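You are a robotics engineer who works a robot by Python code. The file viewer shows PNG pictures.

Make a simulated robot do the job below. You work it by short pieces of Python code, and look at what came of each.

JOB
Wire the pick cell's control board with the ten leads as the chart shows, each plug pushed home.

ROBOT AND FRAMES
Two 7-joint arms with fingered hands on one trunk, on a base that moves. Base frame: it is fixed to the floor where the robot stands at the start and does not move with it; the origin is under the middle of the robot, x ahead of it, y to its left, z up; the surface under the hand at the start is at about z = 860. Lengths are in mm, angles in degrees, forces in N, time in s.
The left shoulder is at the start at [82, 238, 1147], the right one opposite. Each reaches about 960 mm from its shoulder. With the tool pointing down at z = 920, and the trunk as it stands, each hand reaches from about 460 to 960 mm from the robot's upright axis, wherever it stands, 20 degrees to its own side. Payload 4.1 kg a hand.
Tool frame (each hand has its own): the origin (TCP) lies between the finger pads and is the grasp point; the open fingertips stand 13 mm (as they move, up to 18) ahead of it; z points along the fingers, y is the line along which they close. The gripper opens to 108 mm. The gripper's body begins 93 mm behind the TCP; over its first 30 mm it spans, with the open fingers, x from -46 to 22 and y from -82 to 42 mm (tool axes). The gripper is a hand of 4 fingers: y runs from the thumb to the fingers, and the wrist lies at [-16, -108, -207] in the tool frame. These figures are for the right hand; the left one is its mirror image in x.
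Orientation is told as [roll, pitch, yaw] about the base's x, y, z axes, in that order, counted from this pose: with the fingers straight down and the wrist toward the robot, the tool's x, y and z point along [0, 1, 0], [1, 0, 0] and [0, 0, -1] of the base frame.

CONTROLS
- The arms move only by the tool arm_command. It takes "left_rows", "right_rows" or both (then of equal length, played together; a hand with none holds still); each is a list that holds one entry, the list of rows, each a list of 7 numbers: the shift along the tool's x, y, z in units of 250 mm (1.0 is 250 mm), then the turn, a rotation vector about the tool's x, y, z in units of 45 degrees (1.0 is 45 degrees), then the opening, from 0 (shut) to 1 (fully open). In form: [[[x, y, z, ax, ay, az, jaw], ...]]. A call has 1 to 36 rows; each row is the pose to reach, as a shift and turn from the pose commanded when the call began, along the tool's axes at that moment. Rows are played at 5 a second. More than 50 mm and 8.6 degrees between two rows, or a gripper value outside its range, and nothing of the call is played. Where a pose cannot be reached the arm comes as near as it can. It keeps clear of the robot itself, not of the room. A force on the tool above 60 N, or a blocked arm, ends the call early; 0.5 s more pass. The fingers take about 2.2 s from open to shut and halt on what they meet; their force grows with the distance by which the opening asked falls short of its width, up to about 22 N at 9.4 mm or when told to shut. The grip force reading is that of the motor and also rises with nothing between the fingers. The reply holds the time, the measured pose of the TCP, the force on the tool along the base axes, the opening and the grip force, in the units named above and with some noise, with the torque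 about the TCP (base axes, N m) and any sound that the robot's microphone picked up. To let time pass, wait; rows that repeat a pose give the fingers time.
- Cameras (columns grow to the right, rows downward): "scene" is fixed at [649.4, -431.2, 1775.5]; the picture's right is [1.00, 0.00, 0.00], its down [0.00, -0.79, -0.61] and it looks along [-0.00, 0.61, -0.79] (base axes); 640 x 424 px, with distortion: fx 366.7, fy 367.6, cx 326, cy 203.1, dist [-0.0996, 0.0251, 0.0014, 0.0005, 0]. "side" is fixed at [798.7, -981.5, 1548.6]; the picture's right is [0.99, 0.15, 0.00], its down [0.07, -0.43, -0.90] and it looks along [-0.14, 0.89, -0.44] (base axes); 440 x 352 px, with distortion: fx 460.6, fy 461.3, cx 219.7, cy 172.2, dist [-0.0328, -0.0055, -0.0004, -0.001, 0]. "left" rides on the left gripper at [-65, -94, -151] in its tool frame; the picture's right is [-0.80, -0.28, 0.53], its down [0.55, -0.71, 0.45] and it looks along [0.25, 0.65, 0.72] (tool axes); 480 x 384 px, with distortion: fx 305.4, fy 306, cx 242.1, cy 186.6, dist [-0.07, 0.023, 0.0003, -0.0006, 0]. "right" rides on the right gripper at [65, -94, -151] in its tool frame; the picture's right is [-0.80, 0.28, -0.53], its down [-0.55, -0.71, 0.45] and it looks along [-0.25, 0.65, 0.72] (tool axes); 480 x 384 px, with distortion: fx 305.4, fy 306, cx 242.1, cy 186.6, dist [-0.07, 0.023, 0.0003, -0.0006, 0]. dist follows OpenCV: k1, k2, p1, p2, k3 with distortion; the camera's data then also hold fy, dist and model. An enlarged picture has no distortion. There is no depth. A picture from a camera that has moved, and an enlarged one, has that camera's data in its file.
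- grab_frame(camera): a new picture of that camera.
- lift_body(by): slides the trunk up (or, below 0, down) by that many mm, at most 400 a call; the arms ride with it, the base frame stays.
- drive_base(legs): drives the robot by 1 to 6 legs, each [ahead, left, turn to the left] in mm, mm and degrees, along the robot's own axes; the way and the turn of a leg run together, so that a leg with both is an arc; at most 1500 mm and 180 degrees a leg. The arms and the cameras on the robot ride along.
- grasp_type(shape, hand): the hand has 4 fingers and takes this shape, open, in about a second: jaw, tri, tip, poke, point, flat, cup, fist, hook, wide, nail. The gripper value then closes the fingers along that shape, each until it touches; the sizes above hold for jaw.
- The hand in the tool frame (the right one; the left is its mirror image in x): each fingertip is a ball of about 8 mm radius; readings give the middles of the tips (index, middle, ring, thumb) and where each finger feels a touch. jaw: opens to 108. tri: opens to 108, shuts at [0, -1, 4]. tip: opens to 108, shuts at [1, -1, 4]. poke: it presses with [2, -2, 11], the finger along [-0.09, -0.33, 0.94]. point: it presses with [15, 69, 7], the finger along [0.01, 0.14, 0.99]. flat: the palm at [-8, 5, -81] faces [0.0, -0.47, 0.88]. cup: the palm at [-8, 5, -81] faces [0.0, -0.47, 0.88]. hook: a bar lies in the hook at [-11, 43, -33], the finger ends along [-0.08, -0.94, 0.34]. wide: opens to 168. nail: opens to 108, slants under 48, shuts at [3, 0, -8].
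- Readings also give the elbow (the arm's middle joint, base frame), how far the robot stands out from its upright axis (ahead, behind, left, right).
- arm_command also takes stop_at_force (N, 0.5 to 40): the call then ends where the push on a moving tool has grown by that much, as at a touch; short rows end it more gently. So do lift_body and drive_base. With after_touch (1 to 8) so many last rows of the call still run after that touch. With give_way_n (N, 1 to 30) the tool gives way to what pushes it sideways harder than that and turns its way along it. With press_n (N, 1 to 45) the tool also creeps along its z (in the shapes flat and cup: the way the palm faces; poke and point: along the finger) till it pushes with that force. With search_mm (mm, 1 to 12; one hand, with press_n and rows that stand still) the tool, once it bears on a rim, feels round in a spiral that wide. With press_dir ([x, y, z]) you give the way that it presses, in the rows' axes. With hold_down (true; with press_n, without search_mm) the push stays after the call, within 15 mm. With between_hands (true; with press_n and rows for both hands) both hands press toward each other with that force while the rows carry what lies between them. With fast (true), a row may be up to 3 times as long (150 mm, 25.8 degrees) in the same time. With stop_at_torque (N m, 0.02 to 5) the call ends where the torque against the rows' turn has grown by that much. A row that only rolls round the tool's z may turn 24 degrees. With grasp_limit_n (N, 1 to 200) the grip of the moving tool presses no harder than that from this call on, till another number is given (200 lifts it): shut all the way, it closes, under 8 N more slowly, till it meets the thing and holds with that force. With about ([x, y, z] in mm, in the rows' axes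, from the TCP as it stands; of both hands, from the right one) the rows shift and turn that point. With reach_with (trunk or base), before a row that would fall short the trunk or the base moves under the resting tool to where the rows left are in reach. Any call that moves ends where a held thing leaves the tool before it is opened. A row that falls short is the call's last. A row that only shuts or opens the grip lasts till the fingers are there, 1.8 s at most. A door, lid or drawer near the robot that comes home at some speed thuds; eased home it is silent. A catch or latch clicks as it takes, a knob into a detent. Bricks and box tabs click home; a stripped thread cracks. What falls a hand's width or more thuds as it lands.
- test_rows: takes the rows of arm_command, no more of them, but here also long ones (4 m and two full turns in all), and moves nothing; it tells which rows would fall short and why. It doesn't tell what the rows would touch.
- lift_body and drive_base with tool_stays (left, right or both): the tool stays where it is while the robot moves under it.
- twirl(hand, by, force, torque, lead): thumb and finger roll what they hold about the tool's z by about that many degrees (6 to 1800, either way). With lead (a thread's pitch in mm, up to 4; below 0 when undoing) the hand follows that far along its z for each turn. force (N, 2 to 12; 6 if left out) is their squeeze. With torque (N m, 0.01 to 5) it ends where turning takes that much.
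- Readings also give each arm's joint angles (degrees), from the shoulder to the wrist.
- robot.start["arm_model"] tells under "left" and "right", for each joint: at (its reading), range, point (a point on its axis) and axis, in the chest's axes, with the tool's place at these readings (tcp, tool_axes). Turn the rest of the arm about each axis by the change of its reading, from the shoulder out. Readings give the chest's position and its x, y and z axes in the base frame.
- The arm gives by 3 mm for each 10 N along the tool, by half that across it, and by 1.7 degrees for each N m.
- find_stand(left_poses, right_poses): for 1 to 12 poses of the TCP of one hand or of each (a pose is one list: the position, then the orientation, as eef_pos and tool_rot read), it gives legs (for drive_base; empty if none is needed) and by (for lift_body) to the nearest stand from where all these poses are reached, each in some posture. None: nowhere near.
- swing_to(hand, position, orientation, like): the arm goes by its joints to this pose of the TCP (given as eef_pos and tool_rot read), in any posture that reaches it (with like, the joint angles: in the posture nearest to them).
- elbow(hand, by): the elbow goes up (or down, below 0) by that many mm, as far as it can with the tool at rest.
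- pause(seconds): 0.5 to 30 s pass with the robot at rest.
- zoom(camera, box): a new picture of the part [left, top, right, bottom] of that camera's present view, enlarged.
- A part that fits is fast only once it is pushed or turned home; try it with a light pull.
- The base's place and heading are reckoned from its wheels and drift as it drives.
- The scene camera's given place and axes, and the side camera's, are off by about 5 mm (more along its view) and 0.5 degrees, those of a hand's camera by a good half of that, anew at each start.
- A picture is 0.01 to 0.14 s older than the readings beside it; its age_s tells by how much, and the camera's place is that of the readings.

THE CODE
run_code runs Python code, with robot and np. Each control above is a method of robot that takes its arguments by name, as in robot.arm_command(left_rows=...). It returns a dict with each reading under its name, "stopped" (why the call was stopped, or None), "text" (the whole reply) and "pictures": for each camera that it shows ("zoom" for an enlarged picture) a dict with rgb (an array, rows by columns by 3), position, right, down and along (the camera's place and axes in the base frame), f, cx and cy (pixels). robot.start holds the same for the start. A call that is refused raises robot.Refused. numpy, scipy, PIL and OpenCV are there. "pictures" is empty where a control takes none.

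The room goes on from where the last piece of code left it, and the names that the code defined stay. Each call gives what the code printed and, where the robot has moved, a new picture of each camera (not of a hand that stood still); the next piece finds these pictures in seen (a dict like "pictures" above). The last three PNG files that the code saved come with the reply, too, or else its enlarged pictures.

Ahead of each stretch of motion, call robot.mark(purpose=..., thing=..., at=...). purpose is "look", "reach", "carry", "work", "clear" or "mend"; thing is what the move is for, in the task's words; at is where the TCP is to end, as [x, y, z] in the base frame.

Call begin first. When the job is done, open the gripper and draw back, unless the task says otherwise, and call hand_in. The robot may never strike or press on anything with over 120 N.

Request:
begin()

```text
The code runs in /workdir/runs/start0.
t: 0.0
left_eef_pos: [521.1, 388.2, 1114.1]
left_tool_rot: [-0.1, 0.1, 0.0]
left_ft_force: [-0.2, -0.3, 0.6]
left_torque: [-0.01, -0.01, -0.01]
left_opening: 107.6
left_finger_force: 0.1
left_shape: jaw
left_fingertips: [[-8.8, 60.3, 3.8], [9.9, 61.1, 3.7], [27.5, 61.6, 0.3], [6.5, -60.3, 2.4]]
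left_joint angles: [34.2, 88.0, -3.4, 133.5, 80.8, -88.4, 53.2]
left_elbow: [178.1, 608.8, 1167.8]
right_eef_pos: [517.4, -39.3, 1169.9]
right_tool_rot: [0.0, 0.0, 0.1]
right_ft_force: [-0.2, -0.1, -0.1]
right_torque: [-0.04, -0.05, -0.03]
right_opening: 107.7
right_finger_force: 0.1
right_shape: jaw
right_fingertips: [[9.2, 60.5, 4.1], [-9.9, 62.6, 3.3], [-28.2, 62.3, 0.4], [-7.7, -60.4, 1.6]]
right_joint angles: [103.0, 52.5, -60.6, 131.6, 83.2, -100.1, 100.1]
right_elbow: [403.1, -394.2, 1314.8]
trunk travel left (down, up): [-650.0, 290.0]
robot x, y, heading: [0.9, 0.7, -0.2]
stands out: [602.0, 289.0, 684.0, 462.0]
chest position: [3.8, 1.5, 1141.4]
chest axes: [[1.0, 0.0, -0.0034], [0.0, 1.0, -0.0013], [0.0034, 0.0013, 1.0]]
at 0 s; pictures: scene, right, left, side
```

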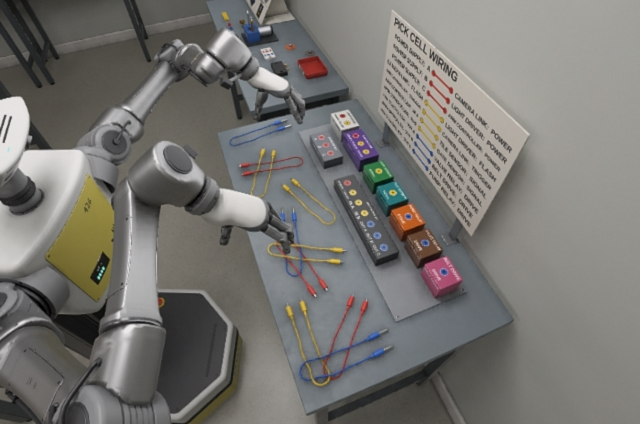

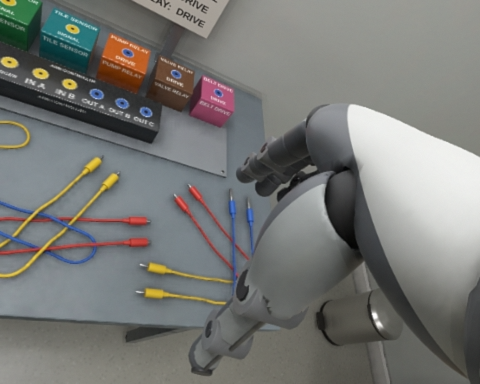

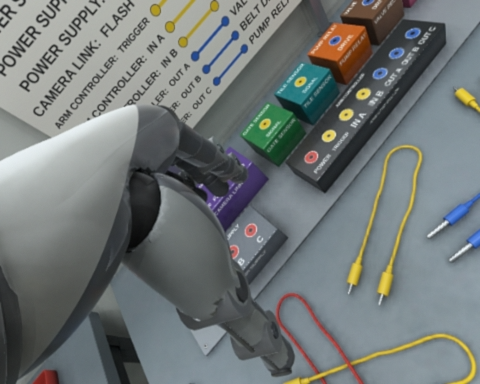

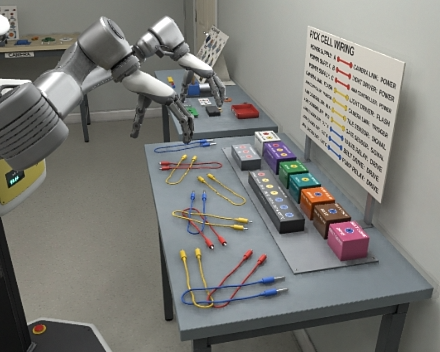

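```python
import os
print(os.getcwd(), robot.start.keys())
for k,v in robot.start['pictures'].items():
    print(k,{a:(b if a!='rgb' else b.shape) for a,b in v.items()})
print(robot.start['arm_model'])
r=robot.zoom(camera='scene',box=[370,0,540,240])
r=robot.zoom(camera='side',box=[290,20,415,210])
r=robot.zoom(camera='left',box=[0,0,320,140])
```

```text
/workdir/runs/start0 dict_keys(['stopped', 'text', 't', 'left_eef_pos', 'left_tool_rot', 'left_ft_force', 'left_torque', 'left_opening', 'left_finger_force', 'left_shape', 'left_fingertips', 'left_joint angles', 'left_elbow', 'right_eef_pos', 'right_tool_rot', 'right_ft_force', 'right_torque', 'right_opening', 'right_finger_force', 'right_shape', 'right_fingertips', 'right_joint angles', 'right_elbow', 'trunk travel left (down, up)', 'robot x, y, heading', 'stands out', 'chest position', 'chest axes', 'pictures', 'arm_model'])
scene {'position': array([ 649.4, -431.2, 1775.5]), 'right': array([1.    , 0.0016, 0.    ]), 'down': array([ 0.0013, -0.79  , -0.6131]), 'along': array([-0.001 ,  0.6131, -0.79  ]), 'f': 366.7, 'cx': 326.0, 'cy': 203.1, 'fy': 367.6, 'dist': array([-0.0996,  0.0251,  0.0014,  0.0005,  0.    ]), 'model': 'radial', 'age_s': 0.115, 'rgb': (424, 640, 3)}
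right {'position': array([ 425.4,   25. , 1322.5]), 'right': array([ 0.2831, -0.7997,  0.5294]), 'down': array([-0.7077, -0.5468, -0.4476]), 'along': array([ 0.6474, -0.248 , -0.7207]), 'f': 305.4, 'cx': 242.1, 'cy': 186.6, 'fy': 306.0, 'dist': array([-0.07  ,  0.023 ,  0.0003, -0.0006,  0.    ]), 'model': 'radial', 'age_s': 0.094, 'rgb': (384, 480, 3)}
left {'position': array([ 425.5,  324.3, 1265.5]), 'right': array([-0.2844, -0.798 , -0.5313]), 'down': array([-0.7067,  0.549 , -0.4462]), 'along': array([ 0.6479,  0.2486, -0.7201]), 'f': 305.4, 'cx': 242.1, 'cy': 186.6, 'fy': 306.0, 'dist': array([-0.07  ,  0.023 ,  0.0003, -0.0006,  0.    ]), 'model': 'radial', 'age_s': 0.124, 'rgb': (384, 480, 3)}
side {'position': array([ 798.7, -981.5, 1548.6]), 'right': array([0.988 , 0.1545, 0.    ]), 'down': array([ 0.0677, -0.4329, -0.8989]), 'along': array([-0.1389,  0.8881, -0.4382]), 'f': 460.6, 'cx': 219.7, 'cy': 172.2, 'fy': 461.3, 'dist': array([-0.0328, -0.0055, -0.0004, -0.001 ,  0.    ]), 'model': 'radial', 'age_s': 0.094, 'rgb': (352, 440, 3)}
{'left': {'at': [34.18, 87.96, -3.41, 133.5, 80.78, -88.41, 53.18], 'range': [[-66.0, 170.0], [-23.0, 147.0], [-147.0, 147.0], [2.0, 144.0], [-164.0, 164.0], [-115.0, 115.0], [-172.0, 172.0]], 'point': [[66.1, 164.2, 0.7], [78.3, 236.6, 4.5], [99.6, 349.5, 6.8], [176.1, 607.4, 27.8], [251.1, 541.6, 74.8], [403.3, 400.9, 182.8], [436.7, 401.0, 139.0]], 'axis': [[0.001, -0.9549, -0.2968], [0.8254, -0.1667, 0.5393], [-0.1849, -0.9825, -0.0207], [0.4832, -0.0726, -0.8725], [-0.4935, 0.8006, -0.3399], [-0.6364, -0.5987, -0.4863], [-0.6063, -0.0014, 0.7953]], 'slides': [False, False, False, False, False, False, False], 'tcp': [512.7, 385.1, -23.6], 'tool_axes': [[-0.0003, 1.0, 0.0016], [1.0, 0.0003, 0.0056], [0.0056, 0.0016, -1.0]]},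 'right': {'at': [103.05, 52.53, -60.56, 131.62, 83.25, -100.07, 100.15], 'range': [[-66.0, 170.0], [-23.0, 147.0], [-147.0, 147.0], [2.0, 144.0], [-164.0, 164.0], [-115.0, 115.0], [-172.0, 172.0]], 'point': [[66.1, -167.2, 0.3], [87.2, -232.9, 25.8], [178.4, -290.2, 65.8], [403.0, -396.9, 170.7], [403.8, -288.4, 190.2], [400.0, -59.5, 237.3], [433.4, -59.4, 193.6]], 'axis': [[-0.001, -0.9557, 0.2943], [0.2289, -0.2867, -0.9303], [0.7935, -0.4986, 0.3489], [-0.4765, -0.1525, 0.8658], [-0.2442, 0.9691, 0.0363], [0.7827, 0.1748, 0.5974], [0.6064, 0.0022, -0.7952]], 'slides': [False, False, False, False, False, False, False], 'tcp': [509.4, -42.7, 31.0], 'tool_axes': [[-0.0002, 1.0, 0.0026], [1.0, 0.0002, 0.0057], [0.0057, 0.0026, -1.0]]}}
at 0 s; pictures: 002_zoom.png, 003_zoom.png, 004_zoom.png
```

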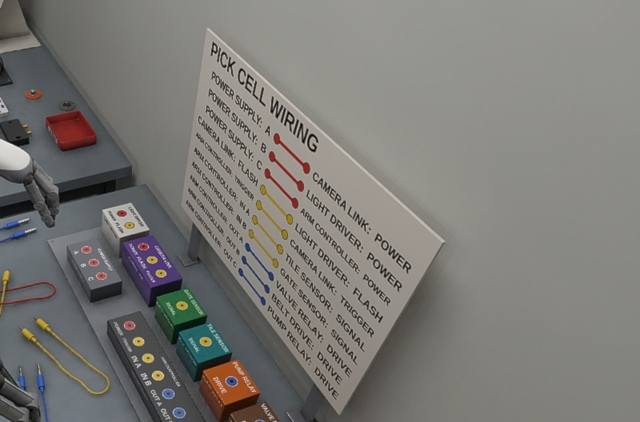

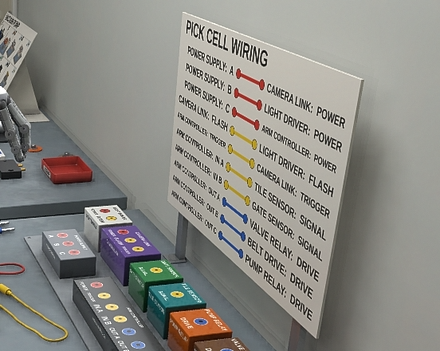

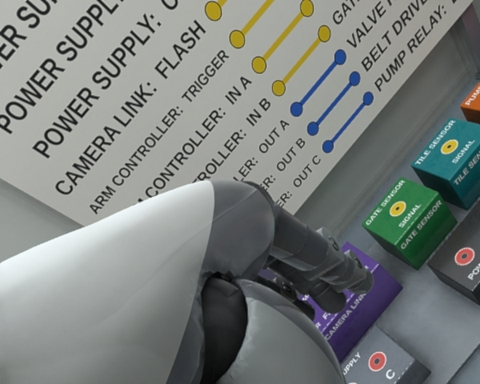

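```python
r=robot.zoom(camera='scene',box=[380,50,520,150])
r=robot.zoom(camera='scene',box=[385,110,515,230])
r=robot.zoom(camera='side',box=[300,60,410,200])
```

```text
at 0 s; pictures: 005_zoom.png, 006_zoom.png, 007_zoom.png
```

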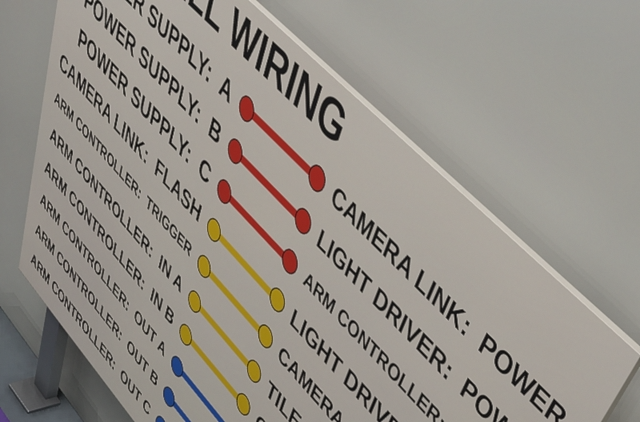

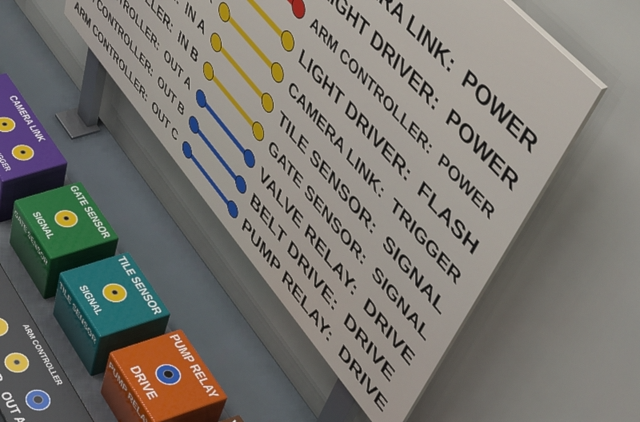

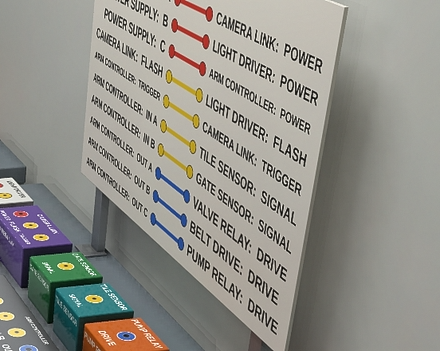

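```python
r=robot.zoom(camera='scene',box=[295,105,405,178])
r=robot.zoom(camera='scene',box=[320,155,440,235])
r=robot.zoom(camera='scene',box=[350,215,480,302])
```

```text
at 0 s; pictures: 008_zoom.png, 009_zoom.png, 010_zoom.png
```

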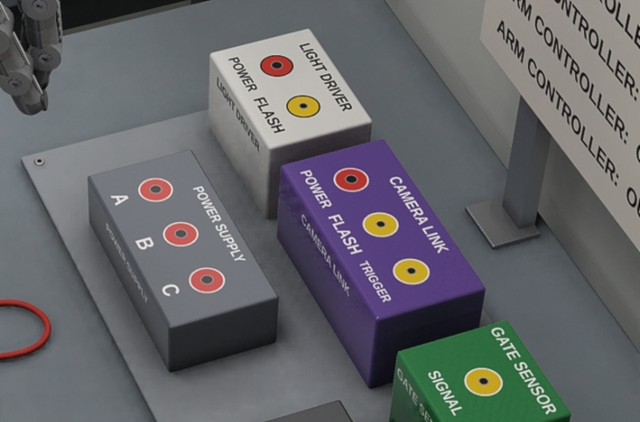

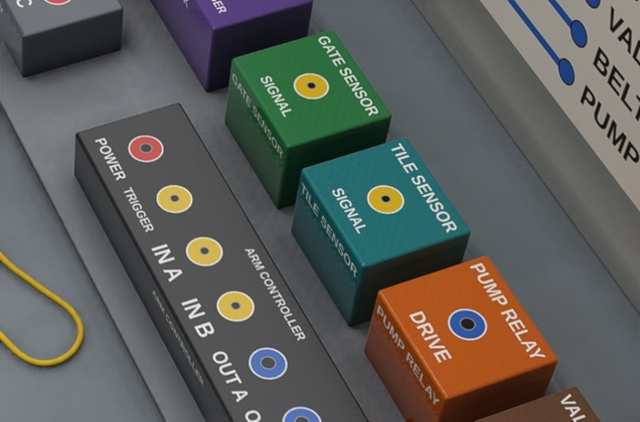

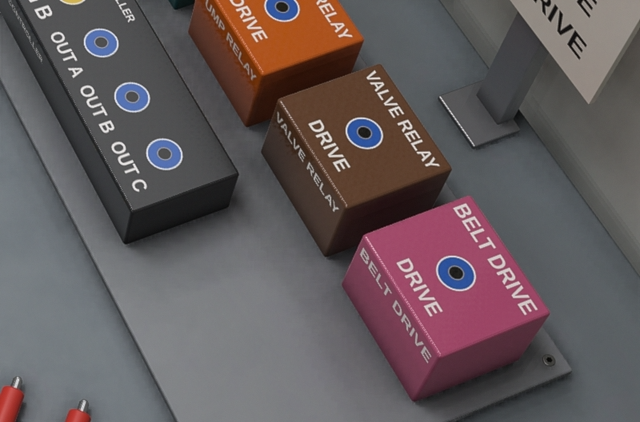

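```python
r=robot.zoom(camera='scene',box=[215,110,345,200])
r=robot.zoom(camera='scene',box=[225,180,380,305])
r=robot.zoom(camera='scene',box=[265,285,415,395])
```

```text
at 0 s; pictures: 011_zoom.png, 012_zoom.png, 013_zoom.png
```

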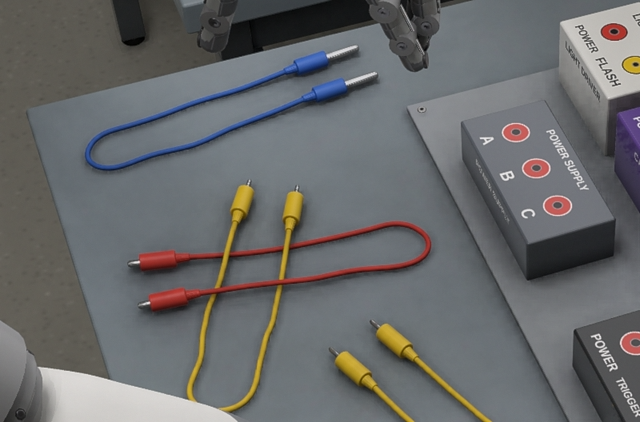

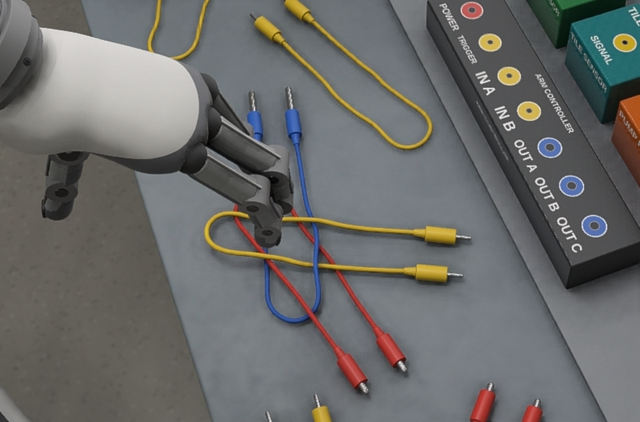

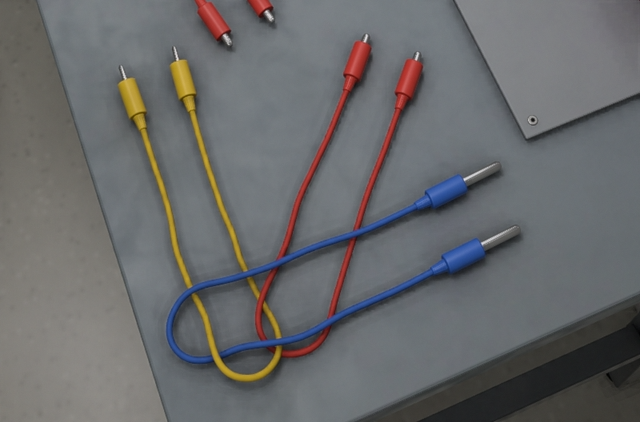

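```python
import time, cv2, pickle
from PIL import Image
from scipy.spatial.transform import Rotation as Rot
from scipy.optimize import least_squares
np.set_printoptions(precision=2,suppress=True,linewidth=160)
def Z(cam,box):
    r=robot.zoom(camera=cam,box=[float(b) for b in box]); p=r['pictures']['zoom']; p['cam']=cam
    return p
def ray(p,uv):
    uv=np.array(uv,float)
    fy=p.get('fy',p['f'])
    if p.get('dist') is not None and np.any(p['dist']):
        K=np.array([[p['f'],0,p['cx']],[0,fy,p['cy']],[0,0,1.]])
        xy=cv2.undistortPointsIter(uv.reshape(1,1,2),K,np.array(p['dist']),None,None,(cv2.TERM_CRITERIA_COUNT|cv2.TERM_CRITERIA_EPS,50,1e-9)).ravel()
    else:
        xy=np.array([(uv[0]-p['cx'])/p['f'],(uv[1]-p['cy'])/fy])
    d=xy[0]*np.array(p['right'])+xy[1]*np.array(p['down'])+np.array(p['along'])
    return np.array(p['position'],float),d/np.linalg.norm(d)
def onz(p,uv,z):
    o,d=ray(p,uv); return o+d*(z-o[2])/d[2]
def proj(p,X):
    X=np.atleast_2d(np.array(X,float))-np.array(p['position'])
    x=X@p['right']/(X@p['along']); y=X@p['down']/(X@p['along'])
    if p.get('dist') is not None and np.any(p['dist']):
        k1,k2,p1,p2,k3=p['dist']; r2=x*x+y*y; s=1+k1*r2+k2*r2*r2+k3*r2**3
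        x,y=x*s+2*p1*x*y+p2*(r2+2*x*x), y*s+p1*(r2+2*y*y)+2*p2*x*y
    return np.squeeze(np.c_[p['f']*x+p['cx'],p.get('fy',p['f'])*y+p['cy']])
def tri(rays):
    A=np.zeros((3,3));b=np.zeros(3)
    for o,d in rays:
        M=np.eye(3)-np.outer(d,d);A+=M;b+=M@o
    X=np.linalg.solve(A,b)
    return X,[round(float(np.linalg.norm(np.cross(X-o,d))),2) for o,d in rays]
P={}
P['sd1']=Z('side',[225,125,315,197])
P['sd2']=Z('side',[255,170,375,266])
P['r1']=Z('right',[0,0,240,192])
print({a:(b if a!='rgb' else b.shape) for a,b in P['sd1'].items()})
```

```text
{'position': array([ 798.7, -981.5, 1548.6]), 'right': array([0.99, 0.15, 0.  ]), 'down': array([ 0.07, -0.43, -0.9 ]), 'along': array([-0.14,  0.89, -0.44]), 'f': 2243.3, 'cx': -25.7, 'cy': 229.7, 'age_s': 0.094, 'rgb': (351, 440, 3), 'cam': 'side'}
at 0 s; pictures: 014_zoom.png, 015_zoom.png, 016_zoom.png
```

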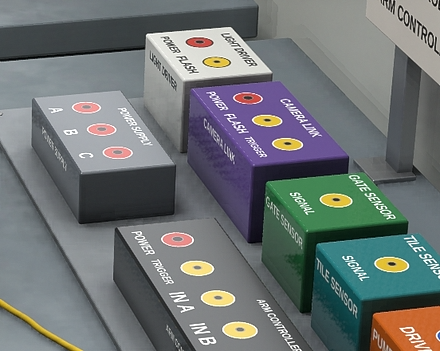

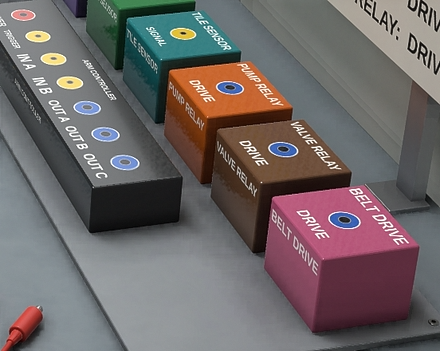

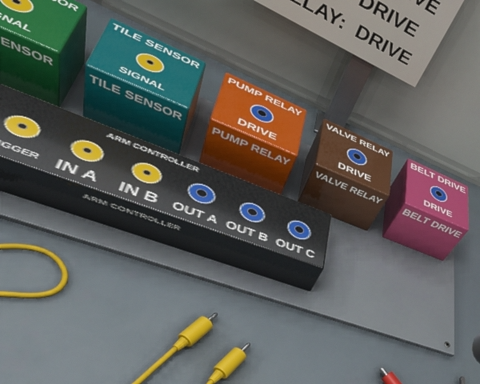

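```python
P['s1']=Z('scene',[295,105,405,178]);P['s2']=Z('scene',[320,155,440,235]);P['s3']=Z('scene',[350,215,480,302])
obs={
'PS_A':[('s1',155,189),('sd1',86,107)],
'PS_B':[('s1',180,233),('sd1',101,129)],
'PS_C':[('s1',206,279),('sd1',117,152)],
'LD_P':[('s1',276,65),('sd1',199,42)],
'LD_F':[('s1',303,106),('sd1',216,61)],
'CL_P':[('s1',351,179),('sd1',247,98)],
'CL_F':[('s1',380,224),('sd1',266,120)],
'CL_T':[('s1',411,271),('sd1',287,143)],
'GATE':[('s1',483,381),('sd1',336,200)],
'TILE':[('s2',385,199),('sd1',390,264),('r1',150,62)],
'PUMP':[('s2',468,324),('sd2',229,87),('r1',262,113)],
'VALVE':[('s3',364,132),('sd2',282,149),('r1',357,157)],
'BELT':[('s3',456,273),('sd2',344,219),('r1',438,194)],
'AC_P':[('s2',145,148),('sd1',177,239)],
'AC_T':[('s2',174,199),('sd1',197,268),('r1',22,126)],
'IN_A':[('s2',204,251),('sd1',218,298),('r1',87,151)],
'IN_B':[('s2',235,306),('sd1',240,330),('r1',146,173)],
'OUT_A':[('s3',100,42),('sd2',87,108),('r1',201,193)],
'OUT_B':[('s3',132,97),('sd2',105,134),('r1',252,212)],
'OUT_C':[('s3',164,154),('sd2',124,162),('r1',298,230)],
}
S0={}
for k,v in obs.items():
    X,e=tri([ray(P[a],(u,w)) for a,u,w in v]);S0[k]=X;print(k,X,e)
for n,uv in [('left',None)]:
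    pass
img=Image.fromarray(robot.start['pictures']['left']['rgb']).resize((1200,960),Image.LANCZOS);img.save('a.png')
```

```text
PS_A [637.87 540.06 903.29] [6.33, 6.33]
PS_B [653.19 501.03 903.32] [6.22, 6.22]
PS_C [668.65 461.59 903.54] [6.23, 6.23]
LD_P [714.04 635.3  922.25] [6.42, 6.42]
LD_F [729.55 593.52 923.96] [6.29, 6.29]
CL_P [756.06 527.74 922.77] [6.02, 6.02]
CL_F [771.23 487.74 923.4 ] [6.01, 6.01]
CL_T [786.98 447.52 924.2 ] [6.15, 6.15]
GATE [821.4  362.11 923.04] [6.15, 6.15]
TILE [856.7  274.93 924.96] [7.46, 4.42, 4.89]
PUMP [892.15 187.31 924.11] [7.24, 4.15, 4.38]
VALVE [926.98  99.32 922.88] [7.11, 4.25, 3.81]
BELT [962.56  11.55 921.68] [7.52, 4.71, 3.6]
AC_P [720.98 328.32 903.91] [6.08, 6.08]
AC_T [737.75 291.51 904.88] [8.13, 4.65, 5.38]
IN_A [753.24 252.97 904.23] [7.86, 4.61, 4.77]
IN_B [768.75 214.58 903.42] [7.98, 4.53, 4.83]
OUT_A [784.04 175.66 903.18] [8.21, 4.47, 5.11]
OUT_B [799.63 136.34 903.18] [7.89, 4.08, 4.91]
OUT_C [814.86  97.86 902.26] [7.8, 4.09, 4.6]
at 0 s; pictures: a.png
```

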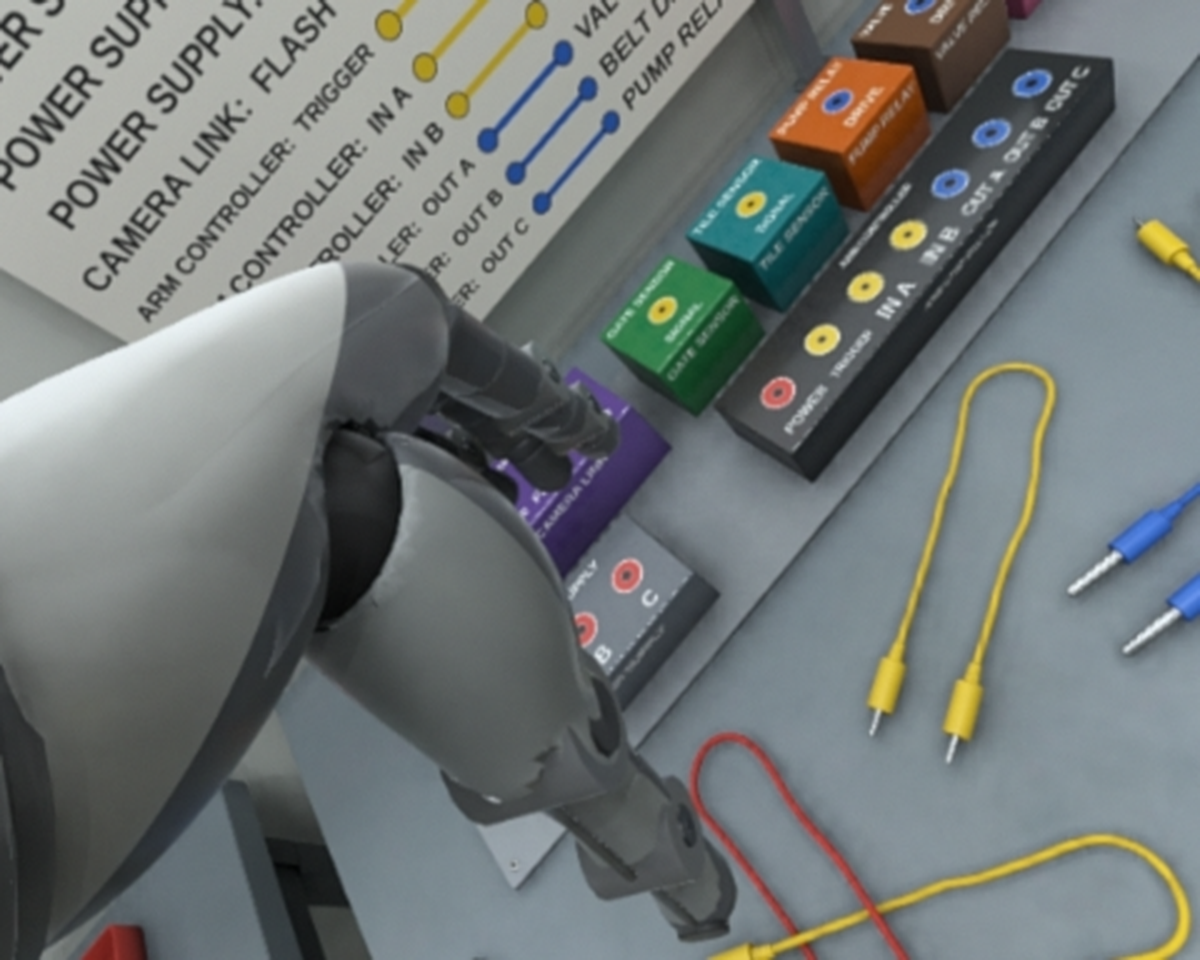

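```python
SZ={'scene':(640,424),'side':(440,352),'left':(480,384),'right':(480,384)}
def ortho(p,c,half,res,z,ex=(1,0,0),ey=(0,1,0)):
    # image: columns along ex, rows along -ey
    hx,hy=(half,half) if np.isscalar(half) else half
    xs=np.arange(-hx,hx+1e-6,res); ys=np.arange(hy,-hy-1e-6,-res)
    gx,gy=np.meshgrid(xs,ys)
    X=np.array([c[0],c[1],z])+gx[...,None]*np.array(ex)+gy[...,None]*np.array(ey)
    uv=proj(p,X.reshape(-1,3)).reshape(gx.shape+(2,)).astype(np.float32)
    return cv2.remap(p['rgb'],uv[...,0],uv[...,1],cv2.INTER_CUBIC)
def zoomat(cam,X,pic=None,k=6.0):
    pic=pic or robot.grab_frame(camera=cam)['pictures'][cam]
    u,v=proj(pic,X); W,H=SZ[cam]; w,h=W/k,H/k
    if not(0<u<W and 0<v<H): return None
    l=min(max(u-w/2,0),W-w); t=min(max(v-h/2,0),H-h)
    return Z(cam,[l,t,l+w,t+h])
from scipy.ndimage import map_coordinates, gaussian_filter
from scipy.optimize import minimize
def ringfit(p,X,srch=12,rmin=5.5,rmax=14.5):
    res=0.25;half=srch+rmax+3
    im=ortho(p,X,half,res,X[2]).astype(float)
    im=gaussian_filter(im,(1,1,0))
    rr=np.arange(rmin,rmax,0.5);th=np.linspace(0,2*np.pi,48,endpoint=False)
    ox=np.outer(rr,np.cos(th));oy=np.outer(rr,np.sin(th))
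    def samp(c):
        cc=(half+c[0]+ox)/res; r=(half-c[1]-oy)/res
        return np.stack([map_coordinates(im[...,i],[r,cc],order=1) for i in range(3)],-1)
    def cost(c):
        s=samp(c); m=s.mean(1,keepdims=True)
        return ((s-m)**2).mean()/(((m-m.mean(0))**2).mean()+1e-6)
    g=np.arange(-srch,srch+.1,1.5)
    best=min(((cost((a,b)),a,b) for a in g for b in g))
    o=minimize(cost,best[1:],method='Nelder-Mead',options={'xatol':0.01,'fatol':1e-5,'initial_simplex':np.array(best[1:])+np.array([[0,0],[.7,0],[0,.7]])})
    Y=np.array([X[0]+o.x[0],X[1]+o.x[1],X[2]])
    return Y,o.fun,ortho(p,Y,20,0.4,X[2])
base={c:robot.grab_frame(camera=c)['pictures'][c] for c in SZ}
OB=[];tiles={}
for cam in SZ:
    for k,X in S0.items():
        p=zoomat(cam,X,base[cam])
        if p is None: continue
        Y,f,t=ringfit(p,X)
        tiles[cam,k]=t
        OB.append((cam,k,ray(p,proj(p,Y)),f))
        print(cam,k,(Y-X)[:2],round(f,3))
M=np.zeros((8*101,10*101,3),np.uint8)
for i,cam in enumerate(SZ):
    for j,k in enumerate(S0):
        if (cam,k) in tiles: M[(2*i+j//10)*101:(2*i+j//10+1)*101,(j%10)*101:(j%10+1)*101]=tiles[cam,k]
Image.fromarray(M).save('a.png')
```

```text
scene PS_A [-5.87 -2.62] 0.009
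scene PS_B [-5.93 -2.63] 0.007
scene PS_C [-5.86 -2.88] 0.009
scene LD_P [-6.13 -2.94] 0.005
scene LD_F [-6.27 -2.51] 0.009
scene CL_P [-6.02 -2.47] 0.008
scene CL_F [-5.8  -2.65] 0.004
scene CL_T [-6.18 -2.47] 0.004
scene GATE [-6.27 -2.56] 0.003
scene TILE [-7.   -5.49] 0.002
scene PUMP [-7.34 -5.55] 0.002
scene VALVE [-6.79 -5.27] 0.002
scene BELT [-6.97 -5.25] 0.001
scene AC_P [-5.71 -2.35] 0.005
scene AC_T [-7.1  -5.45] 0.002
scene IN_A [-7.08 -5.38] 0.002
scene IN_B [-7.03 -5.5 ] 0.002
scene OUT_A [-6.86 -5.73] 0.005
scene OUT_B [-7.03 -5.57] 0.004
scene OUT_C [-6.43 -5.49] 0.004
side PS_A [6.02 3.82] 0.057
side PS_B [5.96 3.44] 0.056
side PS_C [6.1 3.5] 0.055
side LD_P [6.17 4.76] 0.043
side LD_F [6.23 3.03] 0.076
side CL_P [6.11 4.77] 0.072
side CL_F [6.17 4.29] 0.03
side CL_T [6.01 3.34] 0.026
side GATE [5.68 4.88] 0.022
side TILE [ 5.14 -0.44] 0.014
side PUMP [4.69 0.44] 0.014
side VALVE [5.01 1.9 ] 0.013
side BELT [4.85 2.98] 0.011
side AC_P [5.82 3.34] 0.031
side AC_T [ 4.42 -0.7 ] 0.014
side IN_A [ 4.39 -0.17] 0.011
side IN_B [4.31 0.65] 0.012
side OUT_A [4.36 0.98] 0.023
side OUT_B [4.25 0.9 ] 0.027
side OUT_C [4.44 1.97] 0.024
left PS_A [-15.3  -13.09] 2.2
left PS_B [1.39 0.18] 2.11
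left PS_C [1.04 0.71] 0.002
left LD_P [ 3.3 10.5] 95.55
left LD_F [ 13.31 -11.91] 7.883
left CL_P [ 11.35 -14.91] 3.778
left CL_F [ 0.51 -1.64] 2.34
left CL_T [-11.67   2.87] 3.782
left GATE [-0.38  1.1 ] 0.001
left TILE [-3.83  0.52] 0.001
left PUMP [-4.02  0.36] 0.002
left VALVE [-3.95  2.62] 2.228
left AC_P [-0.17  2.32] 0.015
left AC_T [-2.6   0.35] 0.018
left IN_A [-2.36 -0.  ] 0.022
left IN_B [-1.96 -0.65] 0.026
left OUT_A [-1.85 -0.65] 0.037
left OUT_B [-2.31 -0.21] 0.033
left OUT_C [-1.38 -1.07] 0.003
right GATE [6.62 4.58] 2.346
right TILE [4.97 4.75] 0.002
right PUMP [4.38 3.93] 0.003
right VALVE [4.91 3.53] 0.005
right BELT [4.49 2.66] 0.005
right AC_T [4.91 5.24] 0.047
right IN_A [5.02 4.86] 0.018
right IN_B [5.28 4.35] 0.013
right OUT_A [5.17 3.92] 0.014
right OUT_B [4.68 3.95] 0.009
right OUT_C [5.31 3.32] 0.006
at 0 s; pictures: a.png
```

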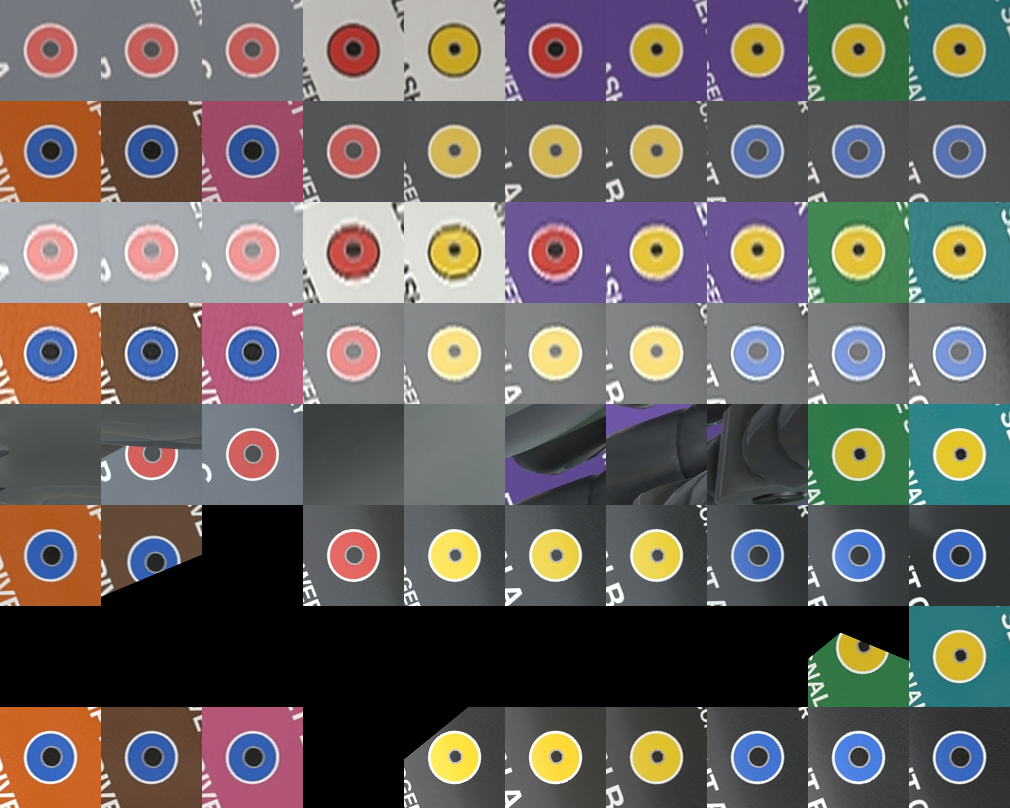

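```python
CAL={c:np.zeros(6) for c in SZ}
def axes(p): return np.c_[p['right'],p['down'],p['along']]
def corr(p,cam=None,cal=None):
    cam=cam or p['cam']; c=(cal or CAL)[cam]
    A=axes(p); q=dict(p); q['position']=np.array(p['position'])+A@c[:3]
    B=A@Rot.from_rotvec(np.radians(c[3:])).as_matrix()
    q['right'],q['down'],q['along']=B.T; return q
# observations: (cam,name,pos,axes,dir in cam frame,sigma rad)
OBS=[]
sig={'scene':0.25/1200,'side':0.5/1500,'left':0.25/550,'right':0.25/550}
for cam,k,(o,d),f in OB:
    if f<0.1:
        A=axes(base[cam]); OBS.append((cam,k,o,A,np.linalg.solve(A,d),sig[cam]))
names=list(S0)
front=[k for k in names if S0[k][2]<910]; back=[k for k in names if S0[k][2]>910]
def bundle(OBS,extra=None,verbose=True):
    nm=names
    def unpack(x):
        cal={c:x[6*i:6*i+6] for i,c in enumerate(SZ)}
        pts={k:np.array([x[26+2*i],x[27+2*i],x[24] if k in front else x[25]]) for i,k in enumerate(nm)}
        return cal,pts
    def res(x):
        cal,pts=unpack(x);r=[]
        Rs={c:Rot.from_rotvec(np.radians(cal[c][3:])).as_matrix() for c in SZ}
        for cam,k,o,A,d,s in OBS:
            v=Rs[cam].T@(np.linalg.solve(A,pts[k]-o)-cal[cam][:3])
            r+=list((v[:2]/v[2]-d[:2]/d[2])/s)
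        for c in SZ:
            sp=np.array([4,4,7,.35,.35,.35]) if c in('scene','side') else np.array([2.2,2.2,3.5,.2,.2,.2])
            r+=list(cal[c]/sp)
        if extra: r+=extra(cal,pts)
        return np.array(r)
    x0=np.r_[np.zeros(24),903,923,np.concatenate([S0[k][:2] for k in nm])]
    o=least_squares(res,x0,loss='soft_l1',f_scale=2.0)
    cal,pts=unpack(o.x)
    cov=np.linalg.inv(o.jac.T@o.jac); sd=np.sqrt(np.diag(cov))
    if verbose:
        print('rms',np.sqrt((o.fun[:2*len(OBS)]**2).mean()),'z',o.x[24:26],sd[24:30])
        for i,c in enumerate(SZ): print(c,cal[c],sd[6*i:6*i+6])
    return cal,pts
CAL,S=bundle(OBS)
u=S['LD_P']-S['BELT'];u[2]=0;u/=np.linalg.norm(u); EV=u; EU=np.array([u[1],-u[0],0])
print(np.degrees(np.arctan2(EU[1],EU[0])))
for k in names: print(k,S[k],round(S[k]@EU,1),round(S[k]@EV,1))
# mosaic of scene zooms
def mosaic(cam,z,c,half,res,boxes,ex,ey):
    acc=None
    for b in boxes:
        p=corr(Z(cam,b)); im=ortho(p,c,half,res,z,ex,ey)
        q=dict(p);q['rgb']=np.full_like(p['rgb'],255); m=ortho(q,c,half,res,z,ex,ey)[...,0]>254
        if acc is None: acc=im*0
        acc[m]=im[m]
    return acc
boxes=[[l,t,l+160,t+106] for t in (95,175,250,317) for l in (205,300,380)]
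UC,VC=720,50
cT=UC*EU+VC*EV
top=mosaic('scene',866,cT,(640,330),1.0,boxes,-EV,EU)
def grid(im,c,half,res,ex,ey,step=100):
    im=im.copy();hx,hy=half
    u0=c@EU;v0=c@EV
    for v in range(-1000,1000,step):
        col=int(round((hx-(v-v0))/res))
        if 0<=col<im.shape[1]: cv2.line(im,(col,0),(col,12),(255,255,255),1);cv2.putText(im,str(v),(col+2,22),0,0.4,(255,255,0),1);im[::6,col]=255
    for u in range(0,1500,step):
        row=int(round((hy-(u-u0))/res))
        if 0<=row<im.shape[0]: cv2.putText(im,str(u),(2,row-2),0,0.4,(255,255,0),1);im[row,::6]=255
    return im
Image.fromarray(grid(top,cT,(640,330),1.0,-EV,EU)).save('a.png')
```

```text
rms 0.14517052082862467 z [902.24 922.32] [2.81 2.83 2.6  3.04 2.58 2.88]
scene [ 2.56 -3.5   3.59 -0.01  0.37 -0.02] [2.72 2.95 3.81 0.15 0.15 0.14]
side [-1.18  3.35  3.56  0.08 -0.    0.05] [2.84 2.85 5.67 0.08 0.13 0.17]
left [-2.11 -0.67  0.65  0.07  0.01 -0.08] [2.13 1.88 2.24 0.15 0.14 0.1 ]
right [ 0.97  2.93 -0.46 -0.03  0.24 -0.33] [1.79 1.93 2.13 0.14 0.14 0.13]
21.41617421780507
PS_A [642.71 542.62 902.24] 796.5 270.5
PS_B [657.85 503.61 902.24] 796.3 228.6
PS_C [673.26 464.24 902.24] 796.3 186.3
LD_P [718.86 636.34 922.32] 901.6 329.9
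LD_F [734.22 597.12 922.32] 901.6 287.8
CL_P [760.65 530.01 922.32] 901.7 215.7
CL_F [775.97 490.57 922.32] 901.5 173.4
CL_T [791.38 451.33 922.32] 901.5 131.2
GATE [825.33 364.59 922.32] 901.5 38.1
TILE [860.1  276.   922.32] 901.5 -57.1
PUMP [894.86 187.41 922.32] 901.5 -152.3
VALVE [929.66  98.77 922.32] 901.5 -247.5
BELT [964.43  10.23 922.32] 901.6 -342.6
AC_P [725.29 331.75 902.24] 796.3 44.0
AC_T [740.66 292.58 902.24] 796.3 1.9
IN_A [756.04 253.41 902.24] 796.4 -40.1
IN_B [771.41 214.24 902.24] 796.4 -82.2
OUT_A [786.74 175.02 902.24] 796.3 -124.3
OUT_B [802.09 135.83 902.24] 796.3 -166.4
OUT_C [817.53  96.74 902.24] 796.4 -208.5
at 0 s; pictures: a.png
```

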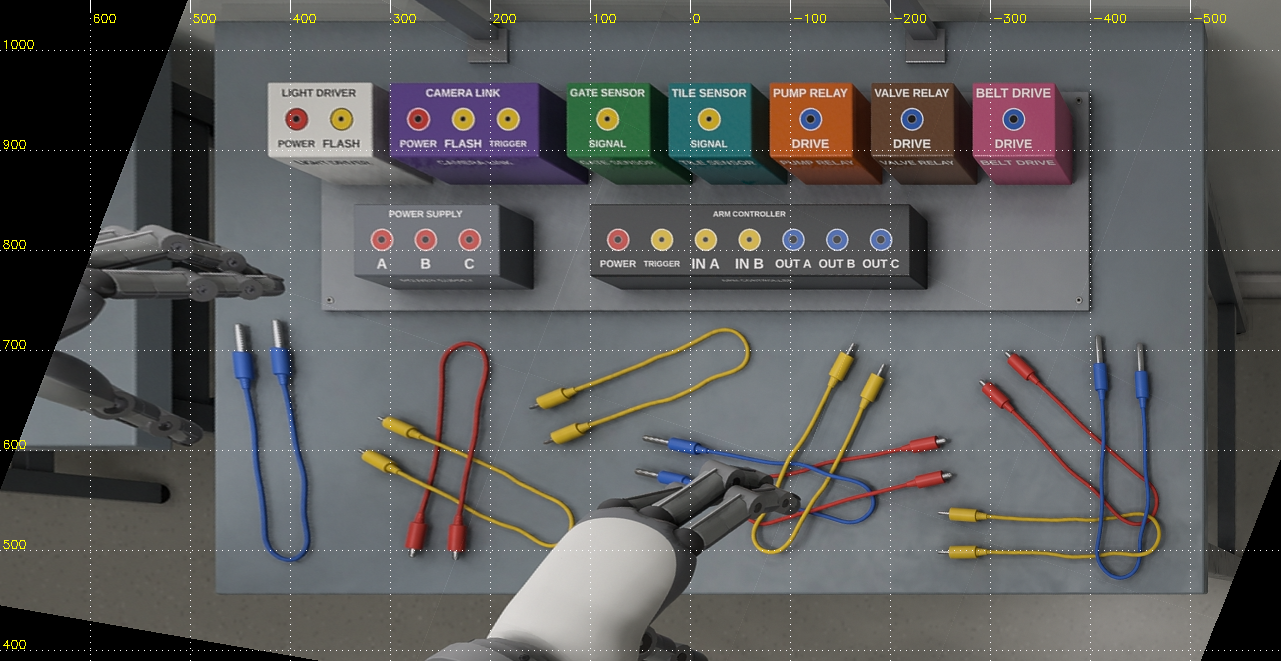

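```python
def T(u,v,z): return u*EU+v*EV+np.array([0,0,z])
def UV(X): X=np.array(X); return np.array([X@EU,X@EV,X[2]])
def view(cam,X,half=50,res=0.2,k=4,z=None):
    p=corr(zoomat(cam,X,None,k)); return ortho(p,X,half,res,X[2] if z is None else z,-EV,EU)
def ticks(im,res=0.2,step=10):
    im=im.copy();n=int(step/res);h,w=im.shape[:2]
    for i in range(h//2%n,h,n):
        for j in range(w//2%n,w,n): im[max(i-1,0):i+1,max(j-1,0):j+1]=(255,255,255)
    return im
ims=[view('left',T(635,135,867),k=3.5),view('left',T(590,20,867),k=3.5),view('right',T(590,-232,867),k=3.5),view('right',T(672,-168,867),k=3.5),view('scene',T(670,-430,867),k=6),view('scene',T(670,-318,867),k=6)]
Image.fromarray(np.vstack([np.hstack([ticks(i) for i in ims[:3]]),np.hstack([ticks(i) for i in ims[3:]])])).save('a.png')
a=Z('right',[0,150,160,290])['rgb']; Image.fromarray(a).resize((960,int(960*a.shape[0]/a.shape[1])),Image.LANCZOS).save('b.png')
a=Z('scene',[235,150,315,203])['rgb'];b=Z('scene',[290,340,370,393])['rgb']
Image.fromarray(np.hstack([a,b])).save('c.png')
```

```text
at 0 s; pictures: a.png, b.png, c.png
```

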